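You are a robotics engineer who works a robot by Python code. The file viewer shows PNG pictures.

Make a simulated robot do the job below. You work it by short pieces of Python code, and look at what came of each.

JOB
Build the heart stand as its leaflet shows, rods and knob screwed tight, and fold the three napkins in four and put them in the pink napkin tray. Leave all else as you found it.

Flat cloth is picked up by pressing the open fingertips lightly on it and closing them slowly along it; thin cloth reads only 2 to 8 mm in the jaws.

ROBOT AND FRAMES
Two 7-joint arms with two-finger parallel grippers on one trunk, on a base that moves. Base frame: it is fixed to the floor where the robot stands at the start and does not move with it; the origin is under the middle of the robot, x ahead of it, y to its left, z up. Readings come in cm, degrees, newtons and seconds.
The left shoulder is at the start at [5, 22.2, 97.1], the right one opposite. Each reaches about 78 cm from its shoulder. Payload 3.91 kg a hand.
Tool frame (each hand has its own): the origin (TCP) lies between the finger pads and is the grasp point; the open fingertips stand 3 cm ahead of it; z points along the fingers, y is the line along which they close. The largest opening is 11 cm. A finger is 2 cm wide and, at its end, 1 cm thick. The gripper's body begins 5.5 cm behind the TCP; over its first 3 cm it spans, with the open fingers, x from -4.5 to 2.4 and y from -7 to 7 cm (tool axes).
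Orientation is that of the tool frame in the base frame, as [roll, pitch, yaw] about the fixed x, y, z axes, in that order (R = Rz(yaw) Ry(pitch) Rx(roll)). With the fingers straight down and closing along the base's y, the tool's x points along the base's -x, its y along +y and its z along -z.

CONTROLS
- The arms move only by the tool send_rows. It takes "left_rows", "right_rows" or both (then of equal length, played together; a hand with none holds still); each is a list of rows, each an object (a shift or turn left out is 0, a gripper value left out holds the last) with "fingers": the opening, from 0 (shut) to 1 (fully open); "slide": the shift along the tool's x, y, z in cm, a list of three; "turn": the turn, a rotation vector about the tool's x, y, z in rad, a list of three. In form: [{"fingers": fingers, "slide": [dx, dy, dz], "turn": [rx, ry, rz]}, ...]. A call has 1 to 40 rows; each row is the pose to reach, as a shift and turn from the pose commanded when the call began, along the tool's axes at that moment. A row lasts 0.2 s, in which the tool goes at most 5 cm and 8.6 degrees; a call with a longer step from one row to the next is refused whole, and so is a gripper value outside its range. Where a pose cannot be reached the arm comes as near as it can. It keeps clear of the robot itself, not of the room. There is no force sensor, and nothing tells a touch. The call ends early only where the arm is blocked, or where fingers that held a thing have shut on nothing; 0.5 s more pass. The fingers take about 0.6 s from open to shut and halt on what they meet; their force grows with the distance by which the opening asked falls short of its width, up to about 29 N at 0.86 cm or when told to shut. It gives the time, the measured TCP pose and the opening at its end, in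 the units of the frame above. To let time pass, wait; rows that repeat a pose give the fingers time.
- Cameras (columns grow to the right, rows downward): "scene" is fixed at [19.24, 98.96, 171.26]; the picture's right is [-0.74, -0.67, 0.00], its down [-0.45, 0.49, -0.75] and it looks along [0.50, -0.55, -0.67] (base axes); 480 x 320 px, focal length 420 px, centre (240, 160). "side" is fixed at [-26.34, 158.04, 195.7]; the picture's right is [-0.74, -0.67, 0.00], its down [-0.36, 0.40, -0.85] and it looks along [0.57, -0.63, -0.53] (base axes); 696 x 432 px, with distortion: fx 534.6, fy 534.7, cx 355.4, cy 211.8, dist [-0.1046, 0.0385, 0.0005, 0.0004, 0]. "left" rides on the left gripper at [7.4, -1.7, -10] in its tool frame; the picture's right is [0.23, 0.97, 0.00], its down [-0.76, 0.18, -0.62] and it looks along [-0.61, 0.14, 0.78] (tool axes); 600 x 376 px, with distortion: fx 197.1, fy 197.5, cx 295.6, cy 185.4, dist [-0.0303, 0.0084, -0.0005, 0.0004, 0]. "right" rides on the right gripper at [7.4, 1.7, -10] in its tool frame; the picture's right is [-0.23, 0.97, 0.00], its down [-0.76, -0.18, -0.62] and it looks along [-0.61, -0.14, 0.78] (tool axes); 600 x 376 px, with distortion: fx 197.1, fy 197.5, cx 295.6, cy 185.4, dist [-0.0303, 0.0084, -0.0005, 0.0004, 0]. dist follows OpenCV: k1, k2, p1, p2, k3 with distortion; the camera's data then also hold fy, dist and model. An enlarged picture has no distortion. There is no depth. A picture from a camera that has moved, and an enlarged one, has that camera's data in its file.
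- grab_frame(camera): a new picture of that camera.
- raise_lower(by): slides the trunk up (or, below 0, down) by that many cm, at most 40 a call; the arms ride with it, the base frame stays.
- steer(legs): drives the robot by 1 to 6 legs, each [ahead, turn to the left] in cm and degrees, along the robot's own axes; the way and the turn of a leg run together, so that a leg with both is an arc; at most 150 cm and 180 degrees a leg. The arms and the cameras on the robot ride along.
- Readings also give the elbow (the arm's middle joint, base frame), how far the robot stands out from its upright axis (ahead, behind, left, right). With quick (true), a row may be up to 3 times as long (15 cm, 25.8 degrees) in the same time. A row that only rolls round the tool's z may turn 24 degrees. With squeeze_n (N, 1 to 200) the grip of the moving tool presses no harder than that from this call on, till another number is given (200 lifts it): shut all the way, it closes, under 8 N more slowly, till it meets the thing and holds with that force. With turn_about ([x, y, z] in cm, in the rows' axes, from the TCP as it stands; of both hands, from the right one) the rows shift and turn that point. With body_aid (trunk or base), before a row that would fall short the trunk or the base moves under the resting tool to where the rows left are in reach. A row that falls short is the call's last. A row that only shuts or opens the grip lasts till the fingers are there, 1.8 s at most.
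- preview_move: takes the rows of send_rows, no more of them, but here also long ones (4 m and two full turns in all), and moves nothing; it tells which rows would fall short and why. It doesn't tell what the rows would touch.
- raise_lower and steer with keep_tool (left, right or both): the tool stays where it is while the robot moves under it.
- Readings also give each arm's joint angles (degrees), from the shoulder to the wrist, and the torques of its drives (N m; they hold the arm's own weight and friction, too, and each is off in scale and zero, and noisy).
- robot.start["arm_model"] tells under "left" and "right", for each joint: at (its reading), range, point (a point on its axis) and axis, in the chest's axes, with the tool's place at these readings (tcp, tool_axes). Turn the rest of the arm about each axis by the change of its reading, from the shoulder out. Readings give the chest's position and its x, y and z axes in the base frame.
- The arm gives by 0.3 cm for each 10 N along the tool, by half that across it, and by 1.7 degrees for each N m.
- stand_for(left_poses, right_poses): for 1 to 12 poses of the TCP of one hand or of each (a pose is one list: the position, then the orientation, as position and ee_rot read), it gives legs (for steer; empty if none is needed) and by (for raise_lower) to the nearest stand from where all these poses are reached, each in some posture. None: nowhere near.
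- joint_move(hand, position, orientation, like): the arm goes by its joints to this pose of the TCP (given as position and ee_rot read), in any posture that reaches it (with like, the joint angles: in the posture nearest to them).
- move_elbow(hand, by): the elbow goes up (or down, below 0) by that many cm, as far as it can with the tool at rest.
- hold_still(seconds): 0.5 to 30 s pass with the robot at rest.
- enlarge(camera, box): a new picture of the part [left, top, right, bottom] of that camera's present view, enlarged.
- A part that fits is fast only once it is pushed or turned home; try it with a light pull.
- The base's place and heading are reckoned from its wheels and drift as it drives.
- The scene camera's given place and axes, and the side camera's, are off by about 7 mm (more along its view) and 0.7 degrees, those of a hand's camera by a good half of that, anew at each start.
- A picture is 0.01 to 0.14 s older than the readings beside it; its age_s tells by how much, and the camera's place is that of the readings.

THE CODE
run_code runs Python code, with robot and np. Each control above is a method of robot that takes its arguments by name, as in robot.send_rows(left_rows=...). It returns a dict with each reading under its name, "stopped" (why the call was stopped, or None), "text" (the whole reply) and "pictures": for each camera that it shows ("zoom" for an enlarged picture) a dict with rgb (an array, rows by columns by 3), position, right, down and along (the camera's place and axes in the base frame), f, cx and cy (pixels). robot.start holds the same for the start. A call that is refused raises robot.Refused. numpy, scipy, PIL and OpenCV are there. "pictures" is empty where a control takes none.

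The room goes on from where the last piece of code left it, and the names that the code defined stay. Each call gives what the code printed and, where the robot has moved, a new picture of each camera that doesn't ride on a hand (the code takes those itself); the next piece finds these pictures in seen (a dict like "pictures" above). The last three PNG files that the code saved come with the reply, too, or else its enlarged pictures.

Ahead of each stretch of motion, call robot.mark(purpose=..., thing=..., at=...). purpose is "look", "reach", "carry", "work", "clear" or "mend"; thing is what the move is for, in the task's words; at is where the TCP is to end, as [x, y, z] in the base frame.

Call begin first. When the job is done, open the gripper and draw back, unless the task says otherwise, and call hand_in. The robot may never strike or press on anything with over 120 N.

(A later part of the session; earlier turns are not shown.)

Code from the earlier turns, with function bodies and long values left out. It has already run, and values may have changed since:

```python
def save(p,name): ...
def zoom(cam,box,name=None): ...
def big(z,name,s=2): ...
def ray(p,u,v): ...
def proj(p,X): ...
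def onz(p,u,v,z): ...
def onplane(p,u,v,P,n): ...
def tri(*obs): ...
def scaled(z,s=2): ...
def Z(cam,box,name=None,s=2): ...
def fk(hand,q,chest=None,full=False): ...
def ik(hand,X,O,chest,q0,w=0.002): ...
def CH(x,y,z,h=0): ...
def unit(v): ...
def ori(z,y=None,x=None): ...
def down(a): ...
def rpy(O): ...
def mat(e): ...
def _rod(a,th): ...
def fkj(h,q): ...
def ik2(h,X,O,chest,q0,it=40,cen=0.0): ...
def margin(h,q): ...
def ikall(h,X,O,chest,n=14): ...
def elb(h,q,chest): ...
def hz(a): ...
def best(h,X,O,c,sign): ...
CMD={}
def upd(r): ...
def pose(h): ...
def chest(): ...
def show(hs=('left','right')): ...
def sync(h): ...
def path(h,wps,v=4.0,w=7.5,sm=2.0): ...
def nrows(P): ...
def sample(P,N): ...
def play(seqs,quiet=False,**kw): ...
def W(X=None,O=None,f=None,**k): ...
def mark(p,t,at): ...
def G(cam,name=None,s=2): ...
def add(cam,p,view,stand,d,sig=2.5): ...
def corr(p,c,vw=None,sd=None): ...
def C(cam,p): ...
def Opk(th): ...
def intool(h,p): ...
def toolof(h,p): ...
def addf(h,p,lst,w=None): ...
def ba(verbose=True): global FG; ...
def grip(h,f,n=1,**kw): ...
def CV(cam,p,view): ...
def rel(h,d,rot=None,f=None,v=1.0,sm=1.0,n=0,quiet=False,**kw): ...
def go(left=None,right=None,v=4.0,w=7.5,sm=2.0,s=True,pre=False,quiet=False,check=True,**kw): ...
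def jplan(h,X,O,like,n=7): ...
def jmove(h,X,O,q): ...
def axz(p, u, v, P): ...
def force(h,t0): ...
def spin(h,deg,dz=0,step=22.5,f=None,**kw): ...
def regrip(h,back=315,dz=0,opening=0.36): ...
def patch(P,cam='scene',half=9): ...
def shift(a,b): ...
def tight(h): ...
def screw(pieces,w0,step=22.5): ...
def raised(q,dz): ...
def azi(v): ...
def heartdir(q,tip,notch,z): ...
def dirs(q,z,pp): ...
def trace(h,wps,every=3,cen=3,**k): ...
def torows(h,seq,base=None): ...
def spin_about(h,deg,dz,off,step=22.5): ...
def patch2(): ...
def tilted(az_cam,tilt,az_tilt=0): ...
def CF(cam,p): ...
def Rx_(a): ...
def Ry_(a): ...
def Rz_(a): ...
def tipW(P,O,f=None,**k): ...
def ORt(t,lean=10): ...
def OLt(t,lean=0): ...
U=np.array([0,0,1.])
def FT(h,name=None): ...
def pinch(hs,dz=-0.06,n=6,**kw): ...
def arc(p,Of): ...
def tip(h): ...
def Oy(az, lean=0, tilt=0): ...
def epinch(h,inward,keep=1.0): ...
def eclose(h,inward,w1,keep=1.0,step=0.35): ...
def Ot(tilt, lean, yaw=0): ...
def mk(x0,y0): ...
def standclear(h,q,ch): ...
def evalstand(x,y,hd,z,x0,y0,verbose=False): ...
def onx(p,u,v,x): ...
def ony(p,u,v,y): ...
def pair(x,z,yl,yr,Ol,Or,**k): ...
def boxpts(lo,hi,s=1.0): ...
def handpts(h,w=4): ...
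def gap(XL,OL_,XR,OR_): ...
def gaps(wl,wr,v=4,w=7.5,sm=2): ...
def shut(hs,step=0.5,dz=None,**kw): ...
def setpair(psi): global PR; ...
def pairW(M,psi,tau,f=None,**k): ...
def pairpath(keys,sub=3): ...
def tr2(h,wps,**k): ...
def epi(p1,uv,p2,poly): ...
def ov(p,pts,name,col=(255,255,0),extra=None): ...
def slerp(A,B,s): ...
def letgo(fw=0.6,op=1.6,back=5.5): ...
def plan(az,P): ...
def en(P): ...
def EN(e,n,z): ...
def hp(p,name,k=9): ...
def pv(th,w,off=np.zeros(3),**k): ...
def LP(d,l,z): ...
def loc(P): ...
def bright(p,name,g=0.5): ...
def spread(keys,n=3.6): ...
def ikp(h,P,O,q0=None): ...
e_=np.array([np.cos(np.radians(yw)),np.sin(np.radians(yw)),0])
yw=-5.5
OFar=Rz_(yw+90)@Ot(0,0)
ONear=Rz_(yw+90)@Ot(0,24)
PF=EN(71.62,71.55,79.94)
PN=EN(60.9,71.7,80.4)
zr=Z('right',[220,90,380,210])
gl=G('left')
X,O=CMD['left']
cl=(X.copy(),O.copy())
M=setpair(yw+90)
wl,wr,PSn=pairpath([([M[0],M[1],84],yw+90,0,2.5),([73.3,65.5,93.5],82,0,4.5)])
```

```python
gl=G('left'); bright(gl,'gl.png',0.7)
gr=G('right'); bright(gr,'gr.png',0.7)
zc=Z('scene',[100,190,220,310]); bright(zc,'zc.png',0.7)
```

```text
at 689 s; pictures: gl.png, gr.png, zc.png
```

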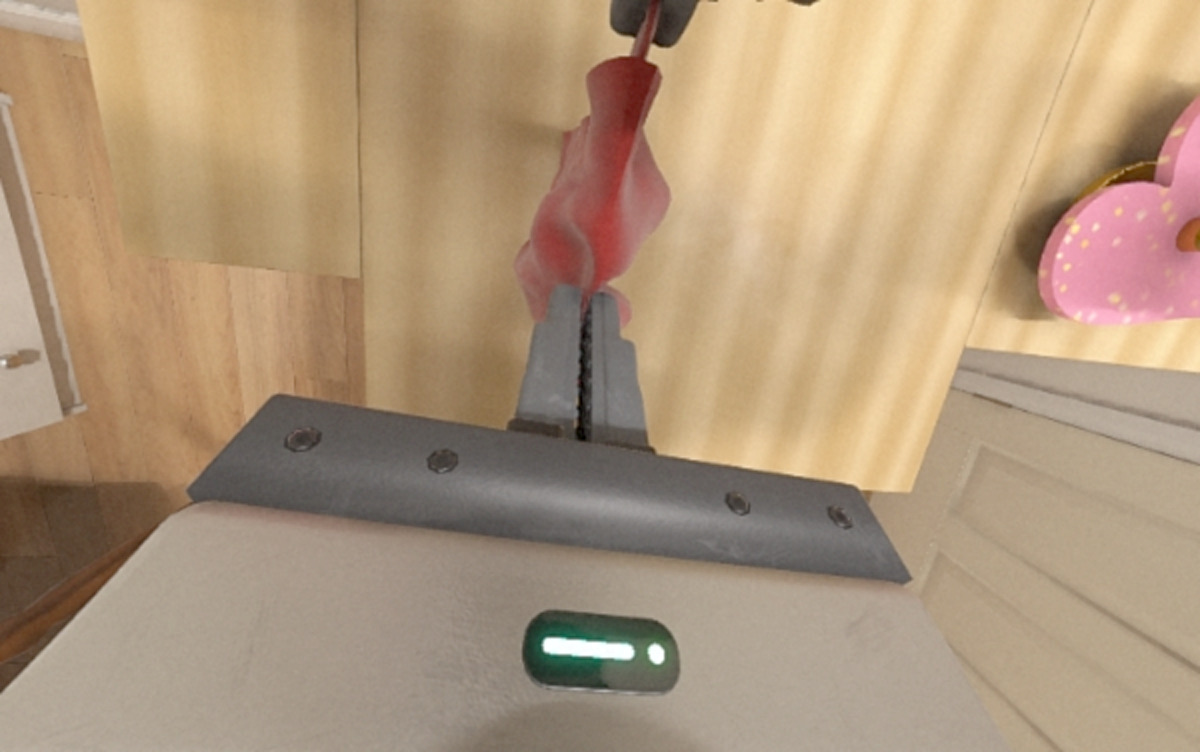

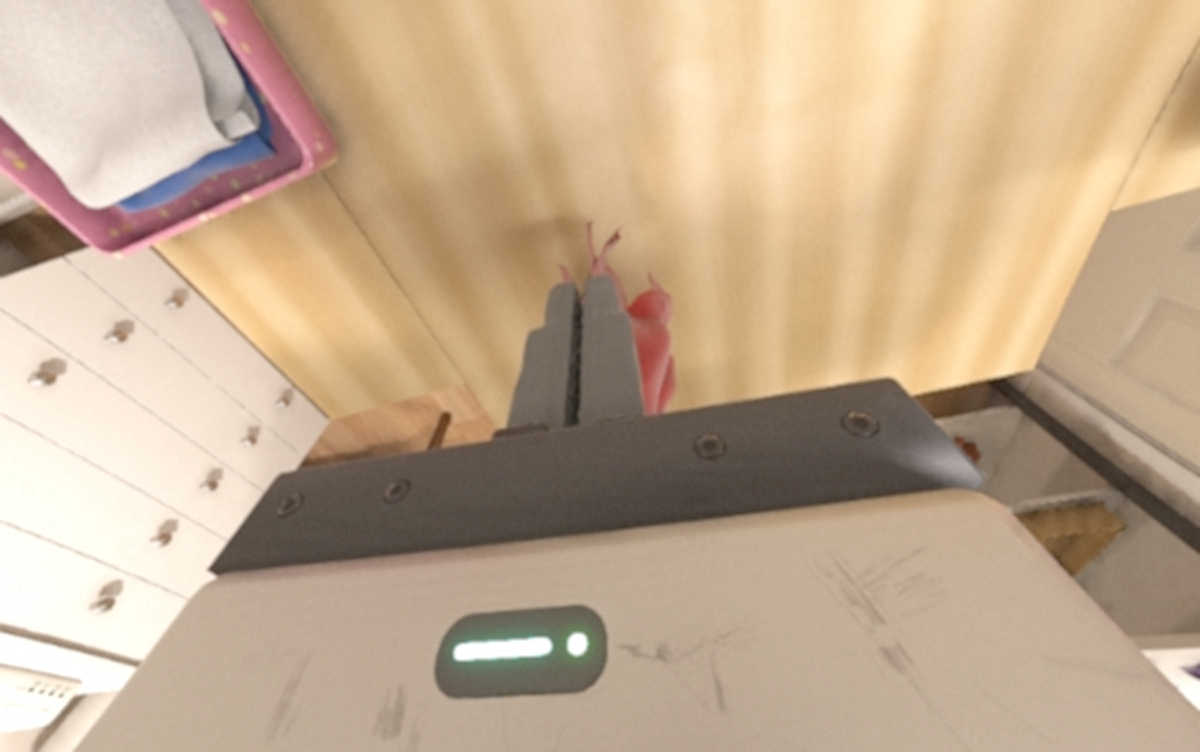

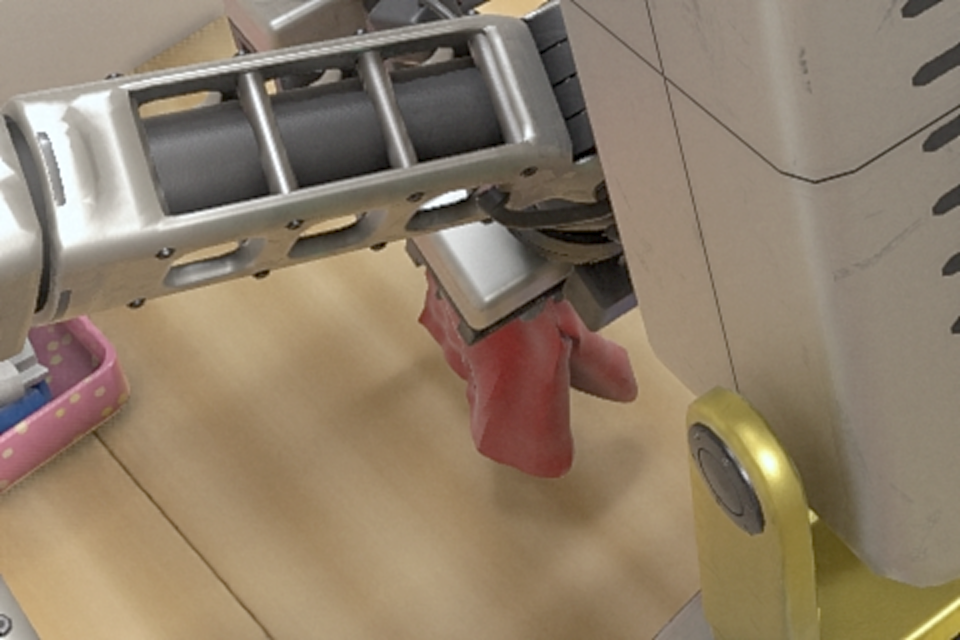

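```python
wl,wr,PSn=pairpath([([77,71,97.5],50,5,6),([86,81,98.3],12,25,7.5),([96,84.4,97.5],-2.5,38,5),([100,84.6,95.3],-2.5,41,4)])
mark('carry','red napkin to the pink napkin tray',[98,79.4,97.5])
r=go(left=wl,right=wr,s=False); PS=PSn
```

```text
left [98.24, 91.25, 97.29] [-136.6, -18.1, -108.9] w 0.24 q [90.0, 31.8, -97.2, 64.9, -78.6, 37.7, -76.0] tq [15.81, 0.6, 4.87, -1.49, 0.03, -0.89, -0.09] elb [61.5, 112.1, 113.6]
right [97.7, 79.45, 97.51] [-138.9, 0.3, -92.2] w 0.21 q [102.8, -6.5, -123.0, 51.5, 81.4, -53.6, -16.2] tq [14.81, 0.04, 3.92, -2.62, -0.5, 0.1, -0.01] elb [66.7, 58.9, 119.3]
t 694.8 stopped None base [32.07, 74.83, 2.7] chest [32.04, 74.39, 113.86]
left err [ 0.01  0.14 -0.39] [-0.07  0.41  0.05]
right err [-0.09 -0.03 -0.04] [ 0.14 -0.11  0.17]
at 695 s; pictures: scene, side
```

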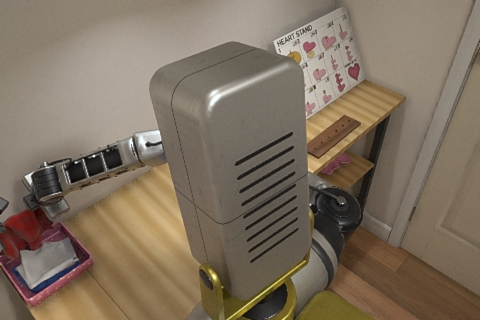

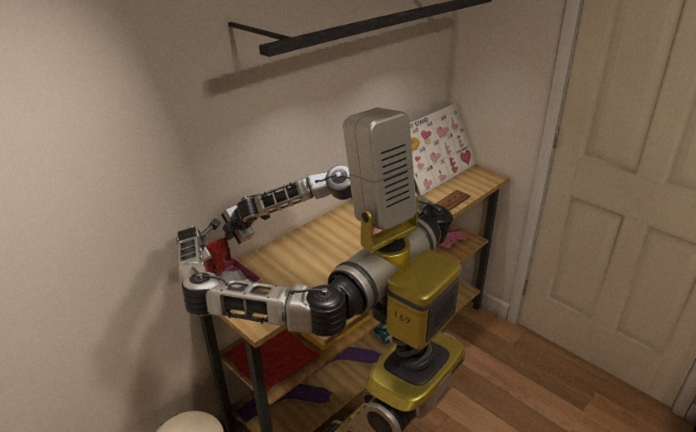

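```python
gl=G('left'); bright(gl,'gl.png',0.7)
gr=G('right'); bright(gr,'gr.png',0.7)
zs=Z('side',[175,215,295,315]); bright(zs,'zs.png',0.7)
```

```text
at 695 s; pictures: gl.png, gr.png, zs.png
```

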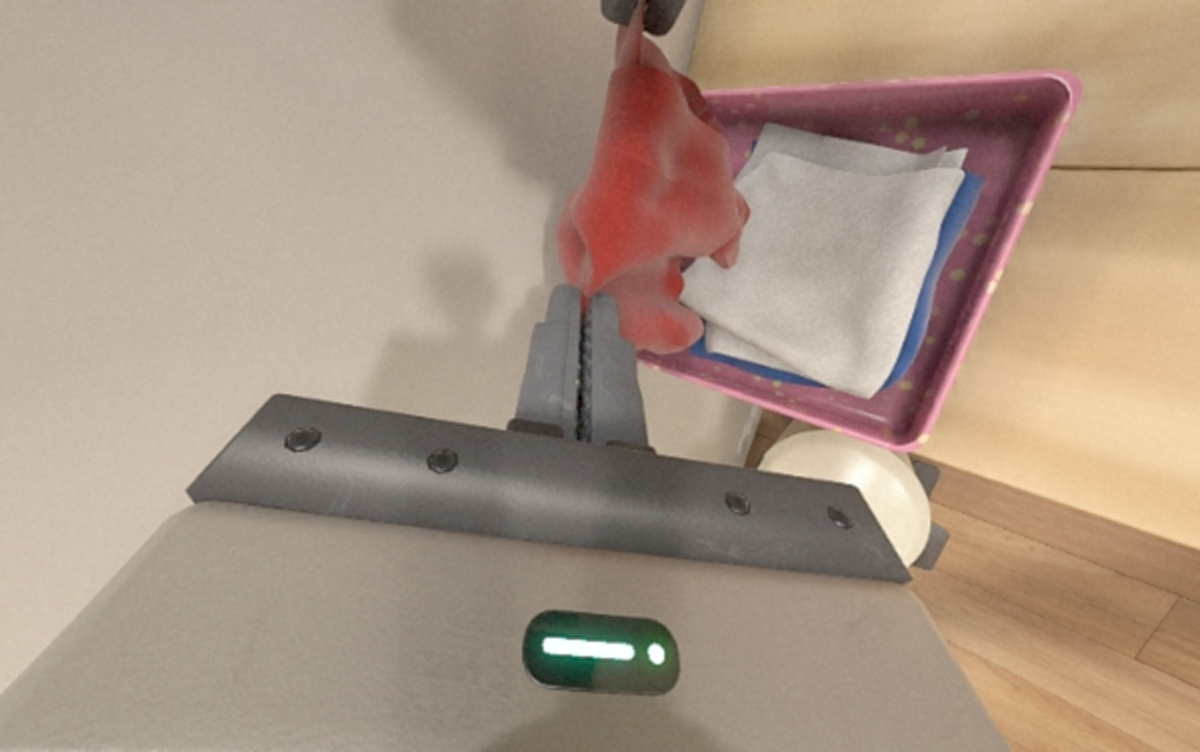

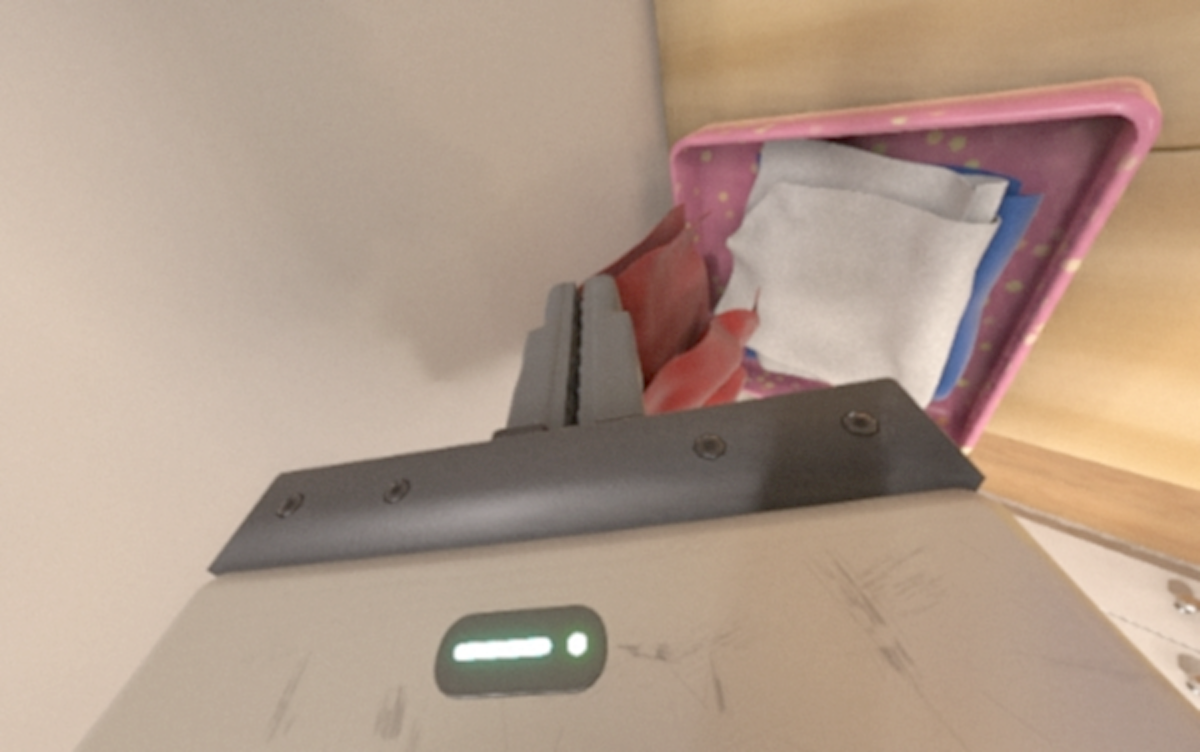

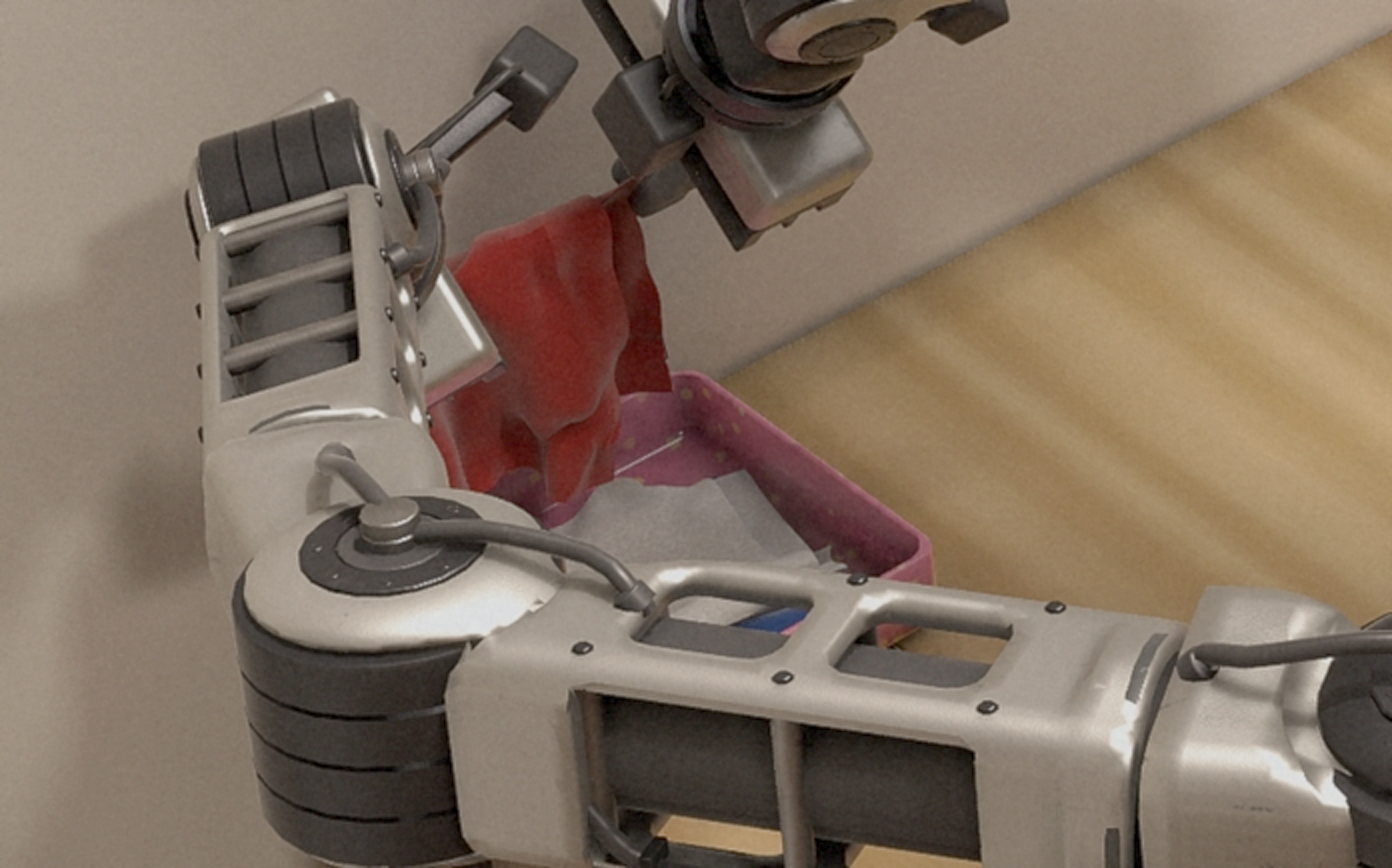

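```python
zc=Z('scene',[0,190,100,300]); bright(zc,'zc.png',0.7)
zl=Z('left',[260,0,420,190]); bright(zl,'zl.png',0.7)
zr=Z('right',[270,80,410,220]); bright(zr,'zr.png',0.7)
```

```text
at 695 s; pictures: zc.png, zl.png, zr.png
```

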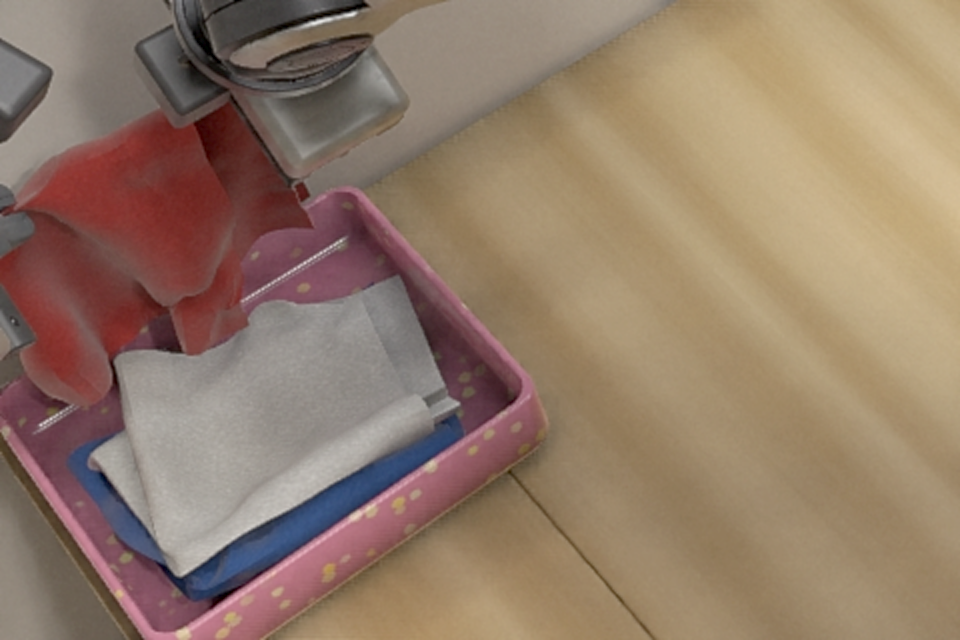

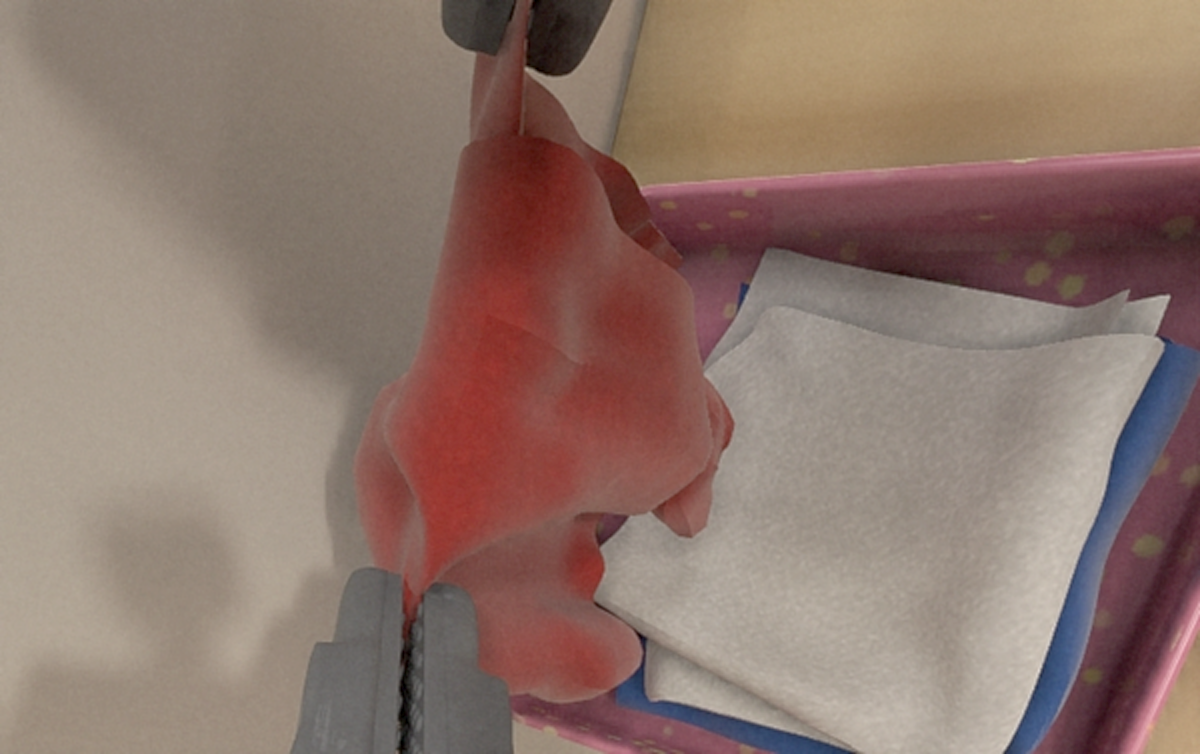

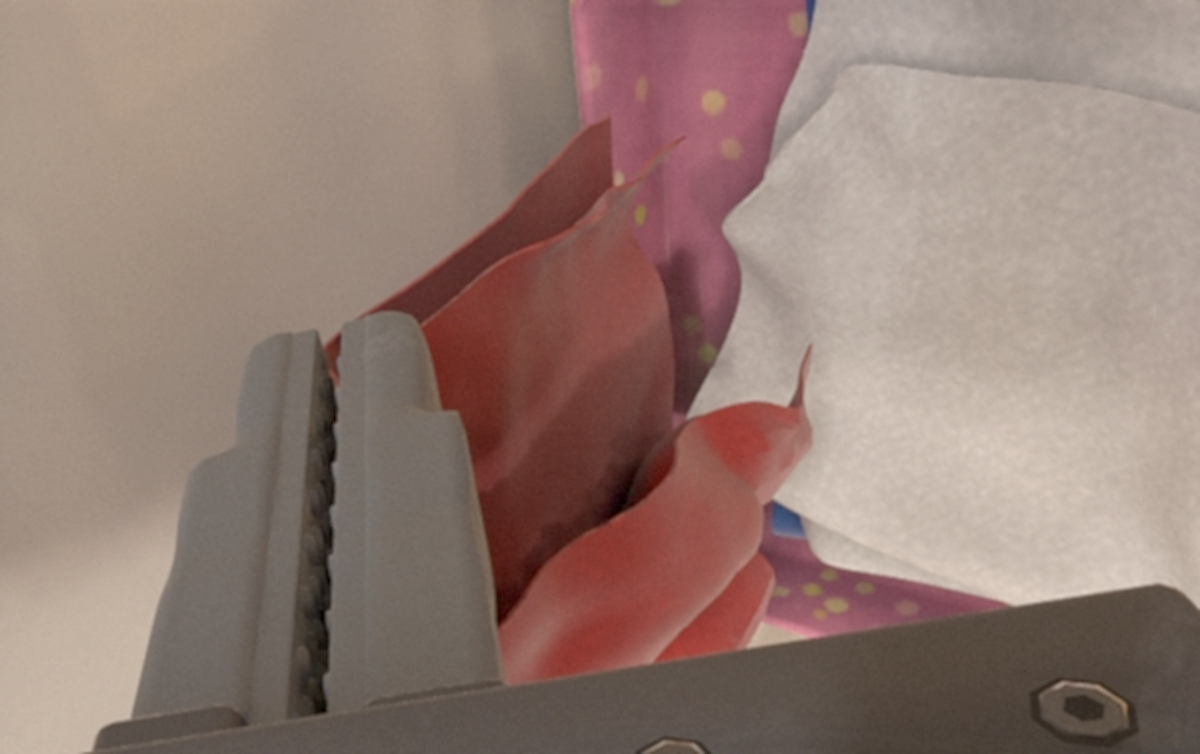

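```python
pc=CF('scene',zc); pl=CF('left',zl); pr=CF('right',zr)
print('A',tri((pc,248,323),(pr,810,345),(pl,733,428)))
print('D',tri((pc,313,227),(pr,685,137),(pl,682,258)))
print('C',tri((pc,310,195),(pr,609,118)))
print('ridge low',tri((pc,190,355),(pl,690,536)))
print('bulge',tri((pc,167,305),(pl,640,512)))
print('near crease end',tri((pc,88,403),(pl,640,655)))
print('top edge outer',tri((pc,235,215),(pl,690,290)))
print(tip('left'),tip('right'))
print('white corner',tri((pc,115,358),(pl,595,600)), tri((pc,400,277),(pl,768,249)), tri((pc,420,396),(pl,1160,338)))
```

```text
A (array([97.39, 83.88, 85.22]), array([0.2 , 0.1 , 0.18]))
D (array([99.67, 79.55, 85.63]), array([0.04, 0.03, 0.02]))
C (array([100.79,  78.89,  86.33]), array([0., 0.]))
ridge low (array([97.75, 86.61, 85.12]), array([0.05, 0.05]))
bulge (array([98.38, 86.39, 87.78]), array([0.08, 0.08]))
near crease end (array([98.34, 90.43, 85.35]), array([0.22, 0.22]))
top edge outer (array([96.99, 82.64, 91.59]), array([0.05, 0.05]))
[99.97 89.94 95.22] [99.67 79.39 95.25]
white corner (array([100.19,  88.83,  84.93]), array([0.07, 0.07])) (array([98.91, 77.33, 80.56]), array([0.01, 0.01])) (array([89.07, 81.11, 84.52]), array([0.13, 0.13]))
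at 695 s; pictures: none, as the robot has not moved
```

```python
pgl=CF('left',gl); pgr=CF('right',gr)
print('top open corner',tri((pc,360,293),(pr,850,67),(pl,775,306)), tri((pr,850,67),(pl,775,306)))
print('mid far edge',tri((pc,275,300),(pr,724,224)))
print('crease end',tri((pc,115,358),(pl,595,600)))
print('near ridge right',tri((pc,420,396),(pgr,1000,222),(pgl,964,170)), tri((pgr,1000,222),(pgl,964,170)))
print('near left corner',tri((pc,180,577),(pgl,866,398)))
print('lower open corner',tri((pc,400,277),(pgr,765,143),(pl,768,249)))
print('lower crease end',tri((pc,90,465),(pl,650,700),(pr,815,553)))
print('tray rim',tri((pc,527,383),(pgr,1135,108),(pgl,1062,80)))
```

```text
top open corner (array([97.91, 79.49, 82.24]), array([0.1 , 0.08, 0.14])) (array([97.94, 79.54, 82.12]), array([0.1, 0.1]))
mid far edge (array([100.21,  82.34,  82.8 ]), array([0.25, 0.25]))
crease end (array([100.19,  88.83,  84.93]), array([0.07, 0.07]))
near ridge right (array([89.07, 80.88, 84.15]), array([0.28, 0.31, 0.25])) (array([88.93, 80.87, 83.39]), array([0.02, 0.02]))
near left corner (array([89.63, 91.9 , 83.23]), array([0.03, 0.03]))
lower open corner (array([98.74, 77.57, 81.05]), array([0.25, 0.25, 0.03]))
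lower crease end (array([98.61, 91.84, 82.08]), array([0.15, 0.03, 0.13]))
tray rim (array([86.98, 77.45, 83.6 ]), array([0.11, 0.05, 0.14]))
at 695 s; pictures: none, as the robot has not moved
```

```python
wl,wr,PSn=pairpath([([100.4,83.7,93.7],-2.5,42,3),([100.3,83.6,92.4],-2.5,42,2),([99.0,84.8,91.7],-2.5,43,3),([97.2,85.8,90.9],-2.5,44,3)])
mark('carry','red napkin to the pink napkin tray',[88,80.3,86.5])
r=go(left=wl,right=wr,s=False,sm=0.6); PS=PSn
zc=Z('scene',[0,200,100,310]); bright(zc,'zc.png',0.7)
zl=Z('left',[260,0,460,200]); bright(zl,'zl.png',0.7)
zr=Z('right',[270,60,450,220]); bright(zr,'zr.png',0.7)
```

```text
left [95.27, 92.46, 92.79] [-133.6, -17.1, -109.5] w 0.24 q [88.6, 38.2, -104.6, 76.0, -86.7, 26.0, -67.7] tq [14.82, 0.37, 5.26, -1.95, 0.06, -0.89, -0.14] elb [59.6, 114.9, 112.8]
right [94.86, 80.61, 93.0] [-136.2, 0.3, -92.2] w 0.21 q [98.6, -5.5, -122.1, 60.5, 66.6, -55.0, -1.6] tq [13.89, -0.62, 4.62, -3.14, -0.4, 0.06, -0.05] elb [67.2, 58.5, 117.3]
t 697.8 stopped None base [32.07, 74.83, 2.7] chest [32.04, 74.39, 113.93]
left err [-0.04  0.14 -0.38] [0.05 0.38 0.35]
right err [-0.02 -0.08 -0.04] [0.16 0.19 0.16]
at 698 s; pictures: scene, side, zc.png, zl.png, zr.png
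```

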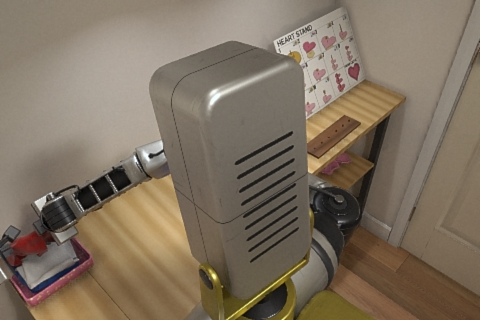

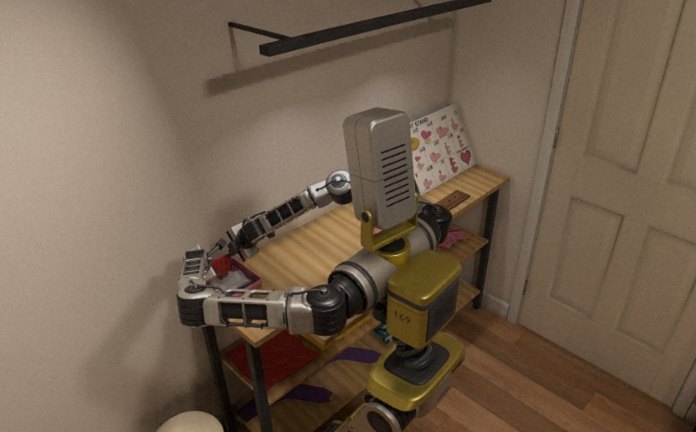

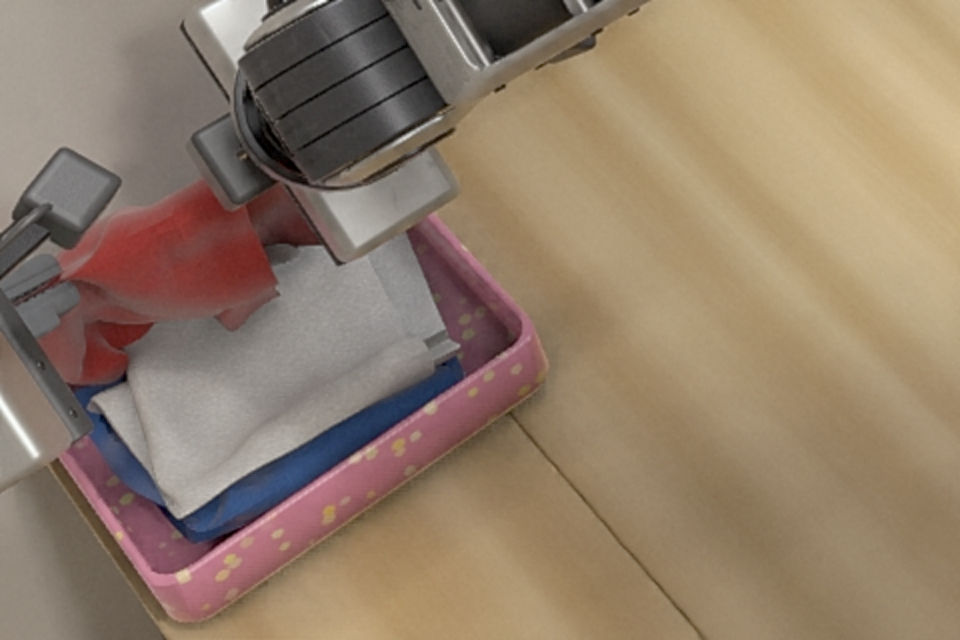

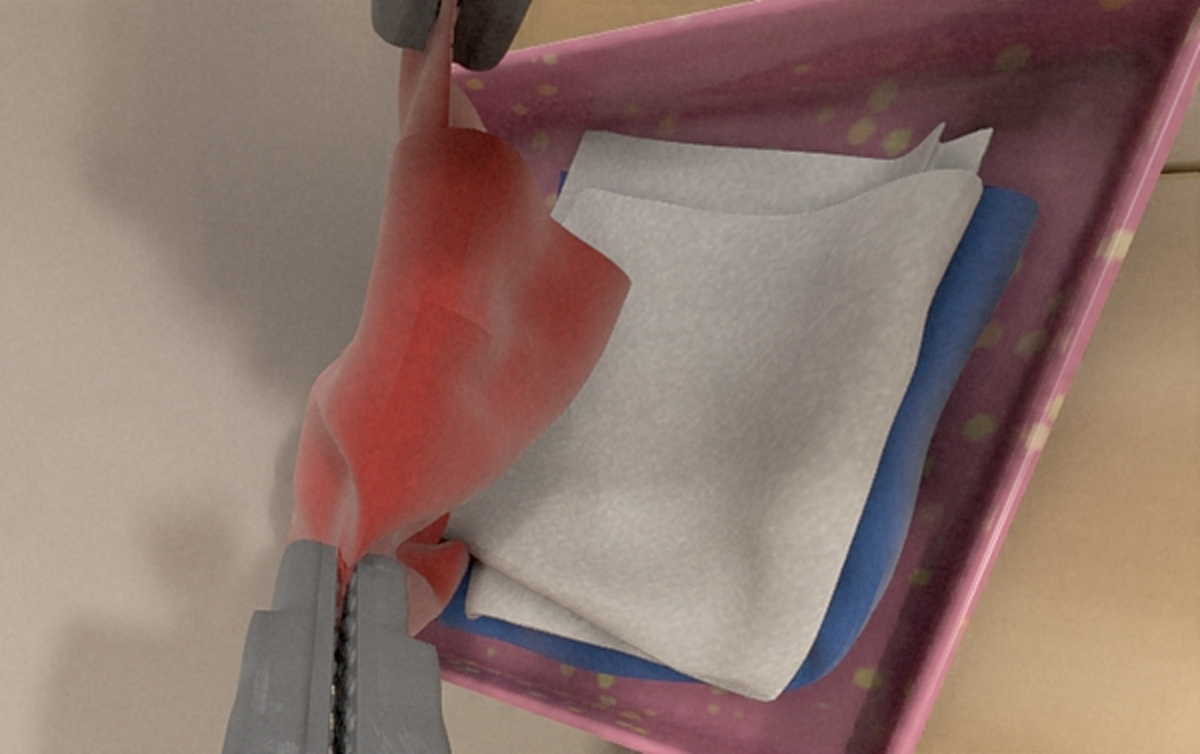

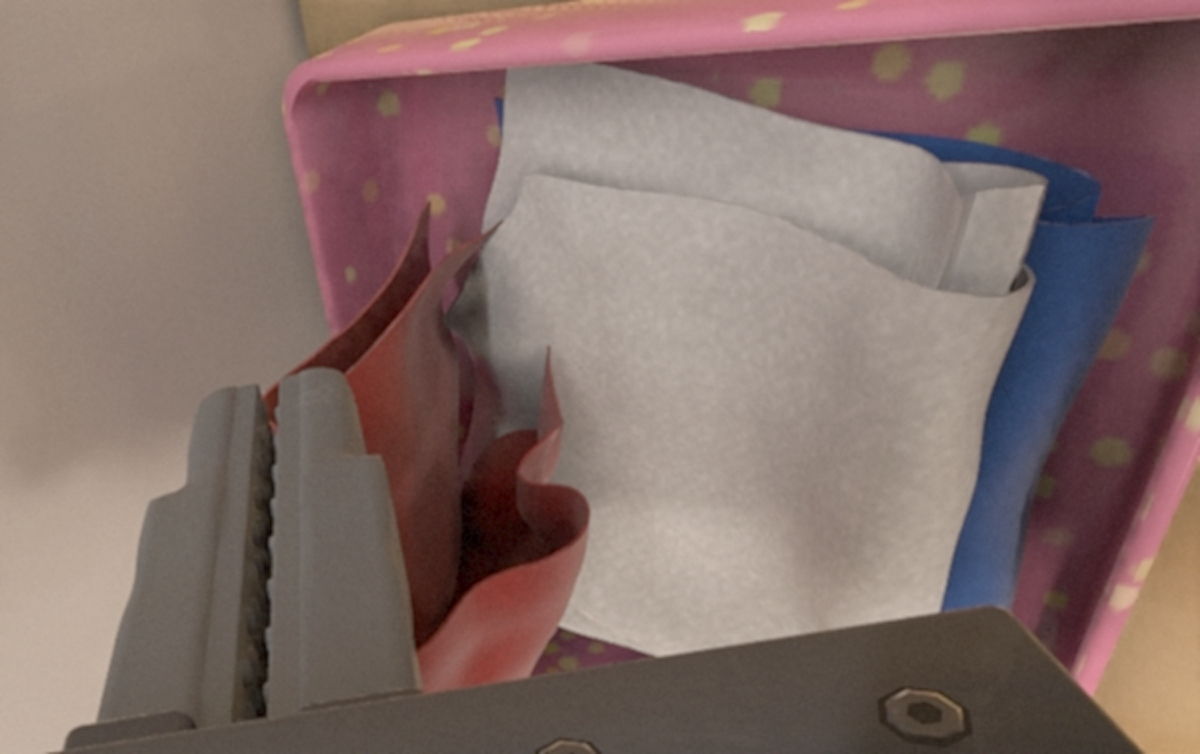

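```python
pc=CF('scene',zc); pl=CF('left',zl); pr=CF('right',zr)
print('A',tri((pc,278,293),(pr,548,347)))
print('ridge low',onz(pc,232,331,82.4), onz(pr,530,430,82.4),onz(pr,497,437,82.4))
print('D',[onz(pr,500,222,z) for z in (82.3,83)],'C',[onz(pr,429,202,z) for z in (82,83)])
print('bulge',tri((pl,630,283),(pr,588,515)))
print('crease end',tri((pl,468,555),(pc,125,360)))
print(tip('left'),tip('right'))
```

```text
A (array([97.92, 83.44, 82.01]), array([0.04, 0.04]))
ridge low [97.25 85.86 82.4 ] [98.36 85.51 82.4 ] [99.39 85.91 82.4 ]
D [array([98.58, 80.41, 82.3 ]), array([98.06, 80.14, 83.  ])] C [array([100.7 ,  80.08,  82.  ]), array([99.85, 79.72, 83.  ])]
bulge (array([93.98, 83.91, 86.97]), array([0.01, 0.01]))
crease end (array([98.21, 89.86, 83.58]), array([0.06, 0.06]))
[97.11 91.16 90.81] [96.94 80.54 90.83]
at 698 s; pictures: none, as the robot has not moved
```

```python
wl,wr,PSn=pairpath([([93.4,85.8,88.9],-2.5,45,4),([90.5,85.8,86.0],-2.5,46,4),([89.8,85.8,84.7],-2.5,46,2)])
r=go(left=wl,right=wr,s=False,sm=0.6); PS=PSn
zc=Z('scene',[0,200,100,310]); bright(zc,'zc.png',0.7)
gl=G('left'); bright(gl,'gl.png',0.7)
gr=G('right'); bright(gr,'gr.png',0.7)
```

```text
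left [87.8, 92.46, 86.6] [-131.6, -16.5, -110.5] w 0.24 q [79.4, 47.8, -104.4, 94.0, -125.1, 20.4, -36.7] tq [13.05, 1.76, 5.04, -0.38, -0.1, -0.82, -0.14] elb [55.8, 118.6, 109.5]
right [87.39, 80.64, 86.71] [-134.1, 0.3, -92.1] w 0.21 q [94.5, -3.4, -124.5, 78.8, 49.5, -62.3, 20.6] tq [13.09, -1.05, 4.97, -1.13, -0.46, -0.26, -0.04] elb [67.51, 57.3, 115.2]
t 700.6 stopped None base [32.07, 74.83, 2.7] chest [32.03, 74.39, 113.99]
left err [-0.03  0.14 -0.29] [ 0.04  0.37 -0.07]
right err [-0.01 -0.05 -0.06] [0.16 0.09 0.26]
at 701 s; pictures: scene, side, zc.png, gl.png, gr.png
```

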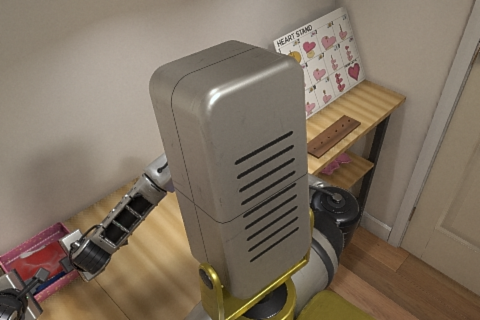

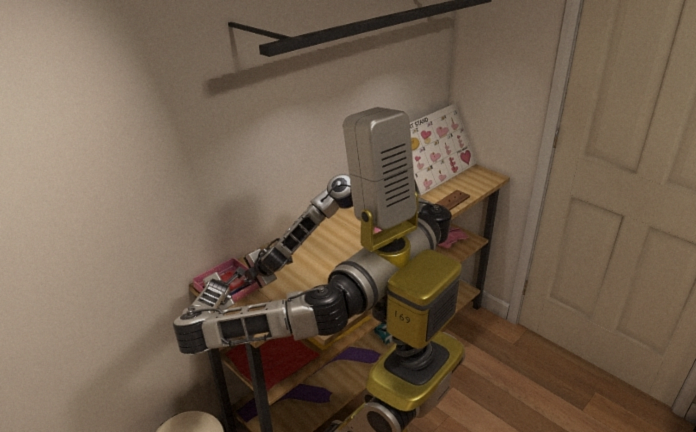

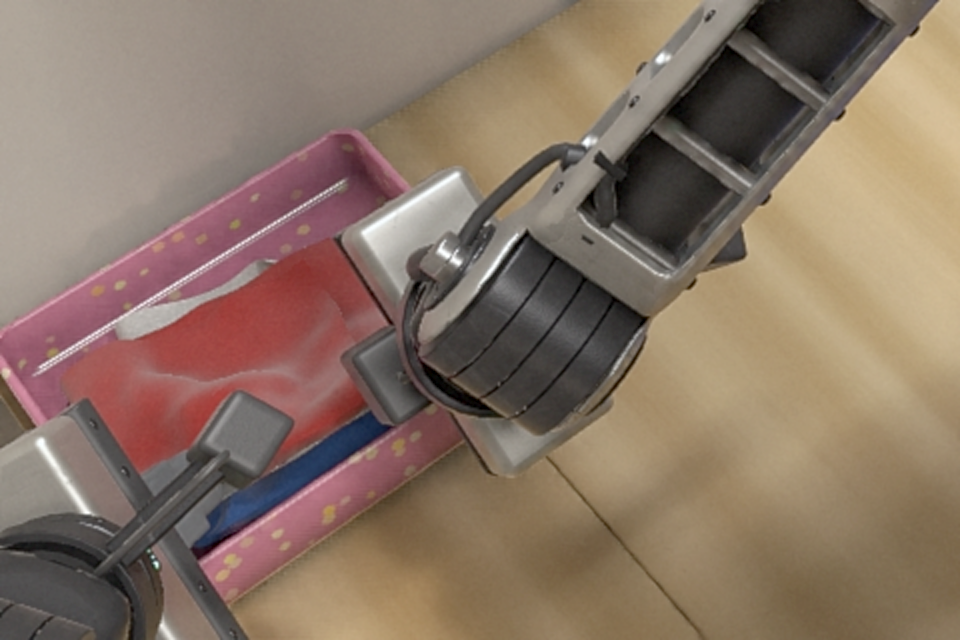

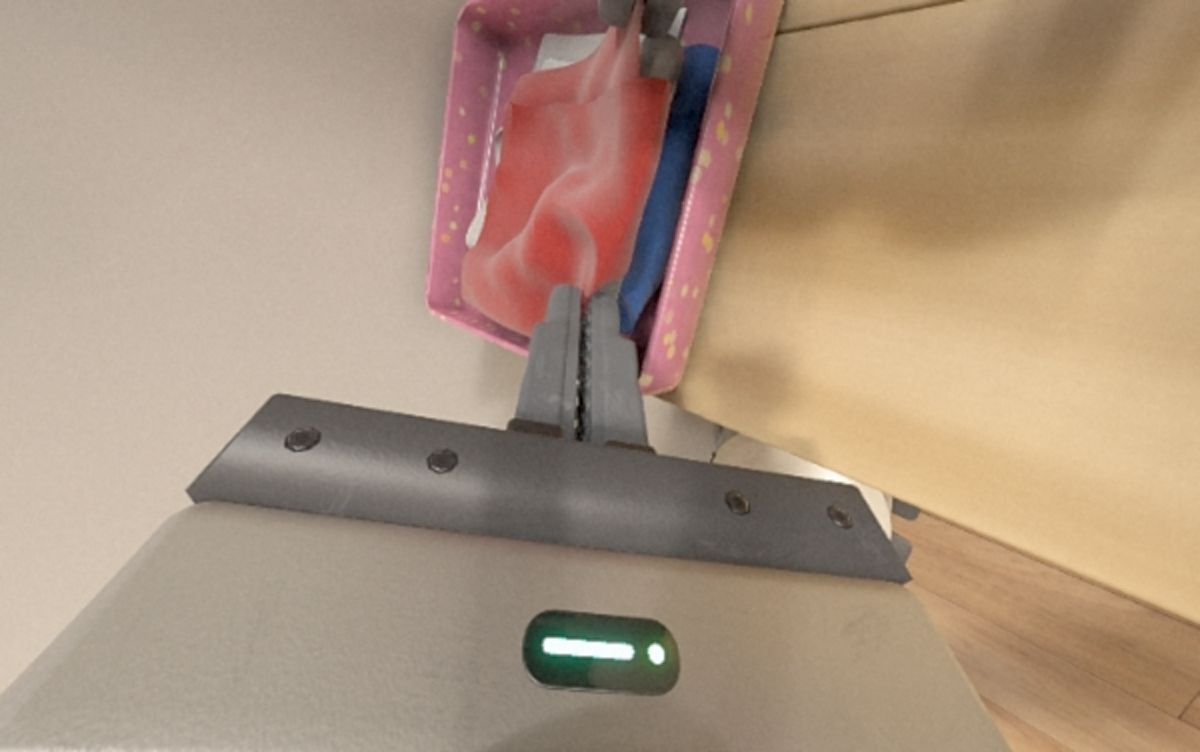

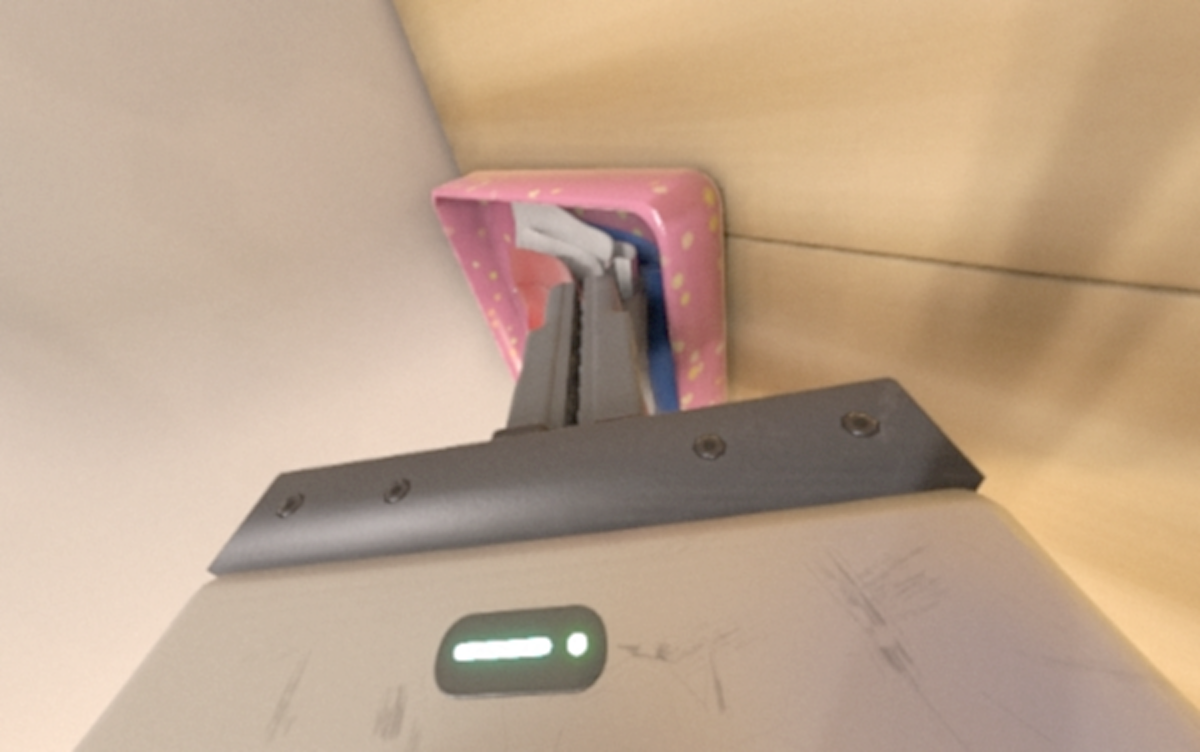

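```python
o=letgo(fw=0.0)
for h in o:
    p=o[h][-1]; o[h].append(W(p['X']+np.array([-1.5,0,4.0]),p['O'],n=3))
gaps_=dict(CMD)
mark('clear','red napkin',list(o['right'][-1]['X']))
r=go(left=o['left'],right=o['right'],s=False,sm=0.3)
```

```text
left [83.19, 94.88, 94.59] [-131.6, -16.6, -110.5] w 1.65 q [91.0, 60.6, -105.2, 110.9, -116.4, 28.4, -40.6] tq [11.05, 0.32, 5.17, -1.28, -0.11, -0.99, -0.09] elb [50.9, 122.6, 113.6]
right [82.34, 80.72, 95.04] [-134.2, 0.3, -92.1] w 1.41 q [106.4, 0.4, -117.7, 95.7, 56.7, -72.2, 22.5] tq [11.1, 0.18, 5.31, -1.88, -0.6, -0.26, -0.05] elb [66.9, 55.5, 121.4]
t 704.2 stopped None base [32.07, 74.83, 2.7] chest [32.04, 74.4, 113.86]
left err [-0.08  0.17 -0.25] [-0.05  0.41 -0.07]
right err [-0.06 -0.1  -0.02] [0.17 0.19 0.26]
at 704 s; pictures: scene, side
```

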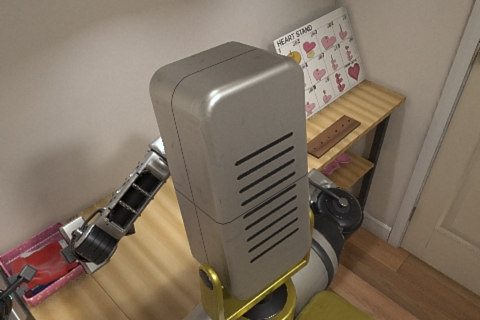

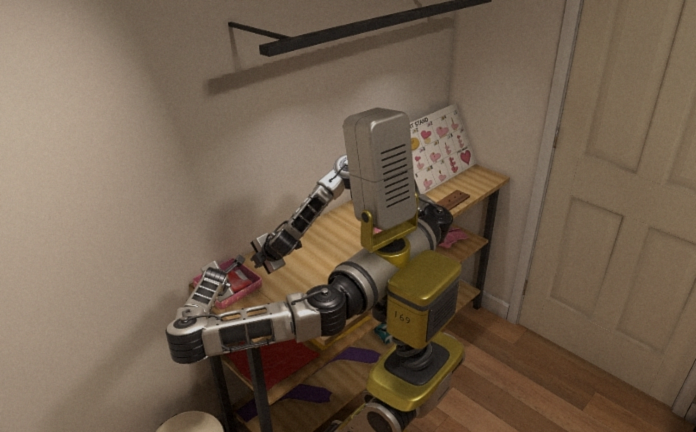

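```python
zc=Z('scene',[0,205,100,315]); bright(zc,'zc.png',0.7)
zl=Z('left',[200,20,400,220]); bright(zl,'zl.png',0.7)
zr=Z('right',[230,40,420,220]); bright(zr,'zr.png',0.7)
```

```text
at 704 s; pictures: zc.png, zl.png, zr.png
```

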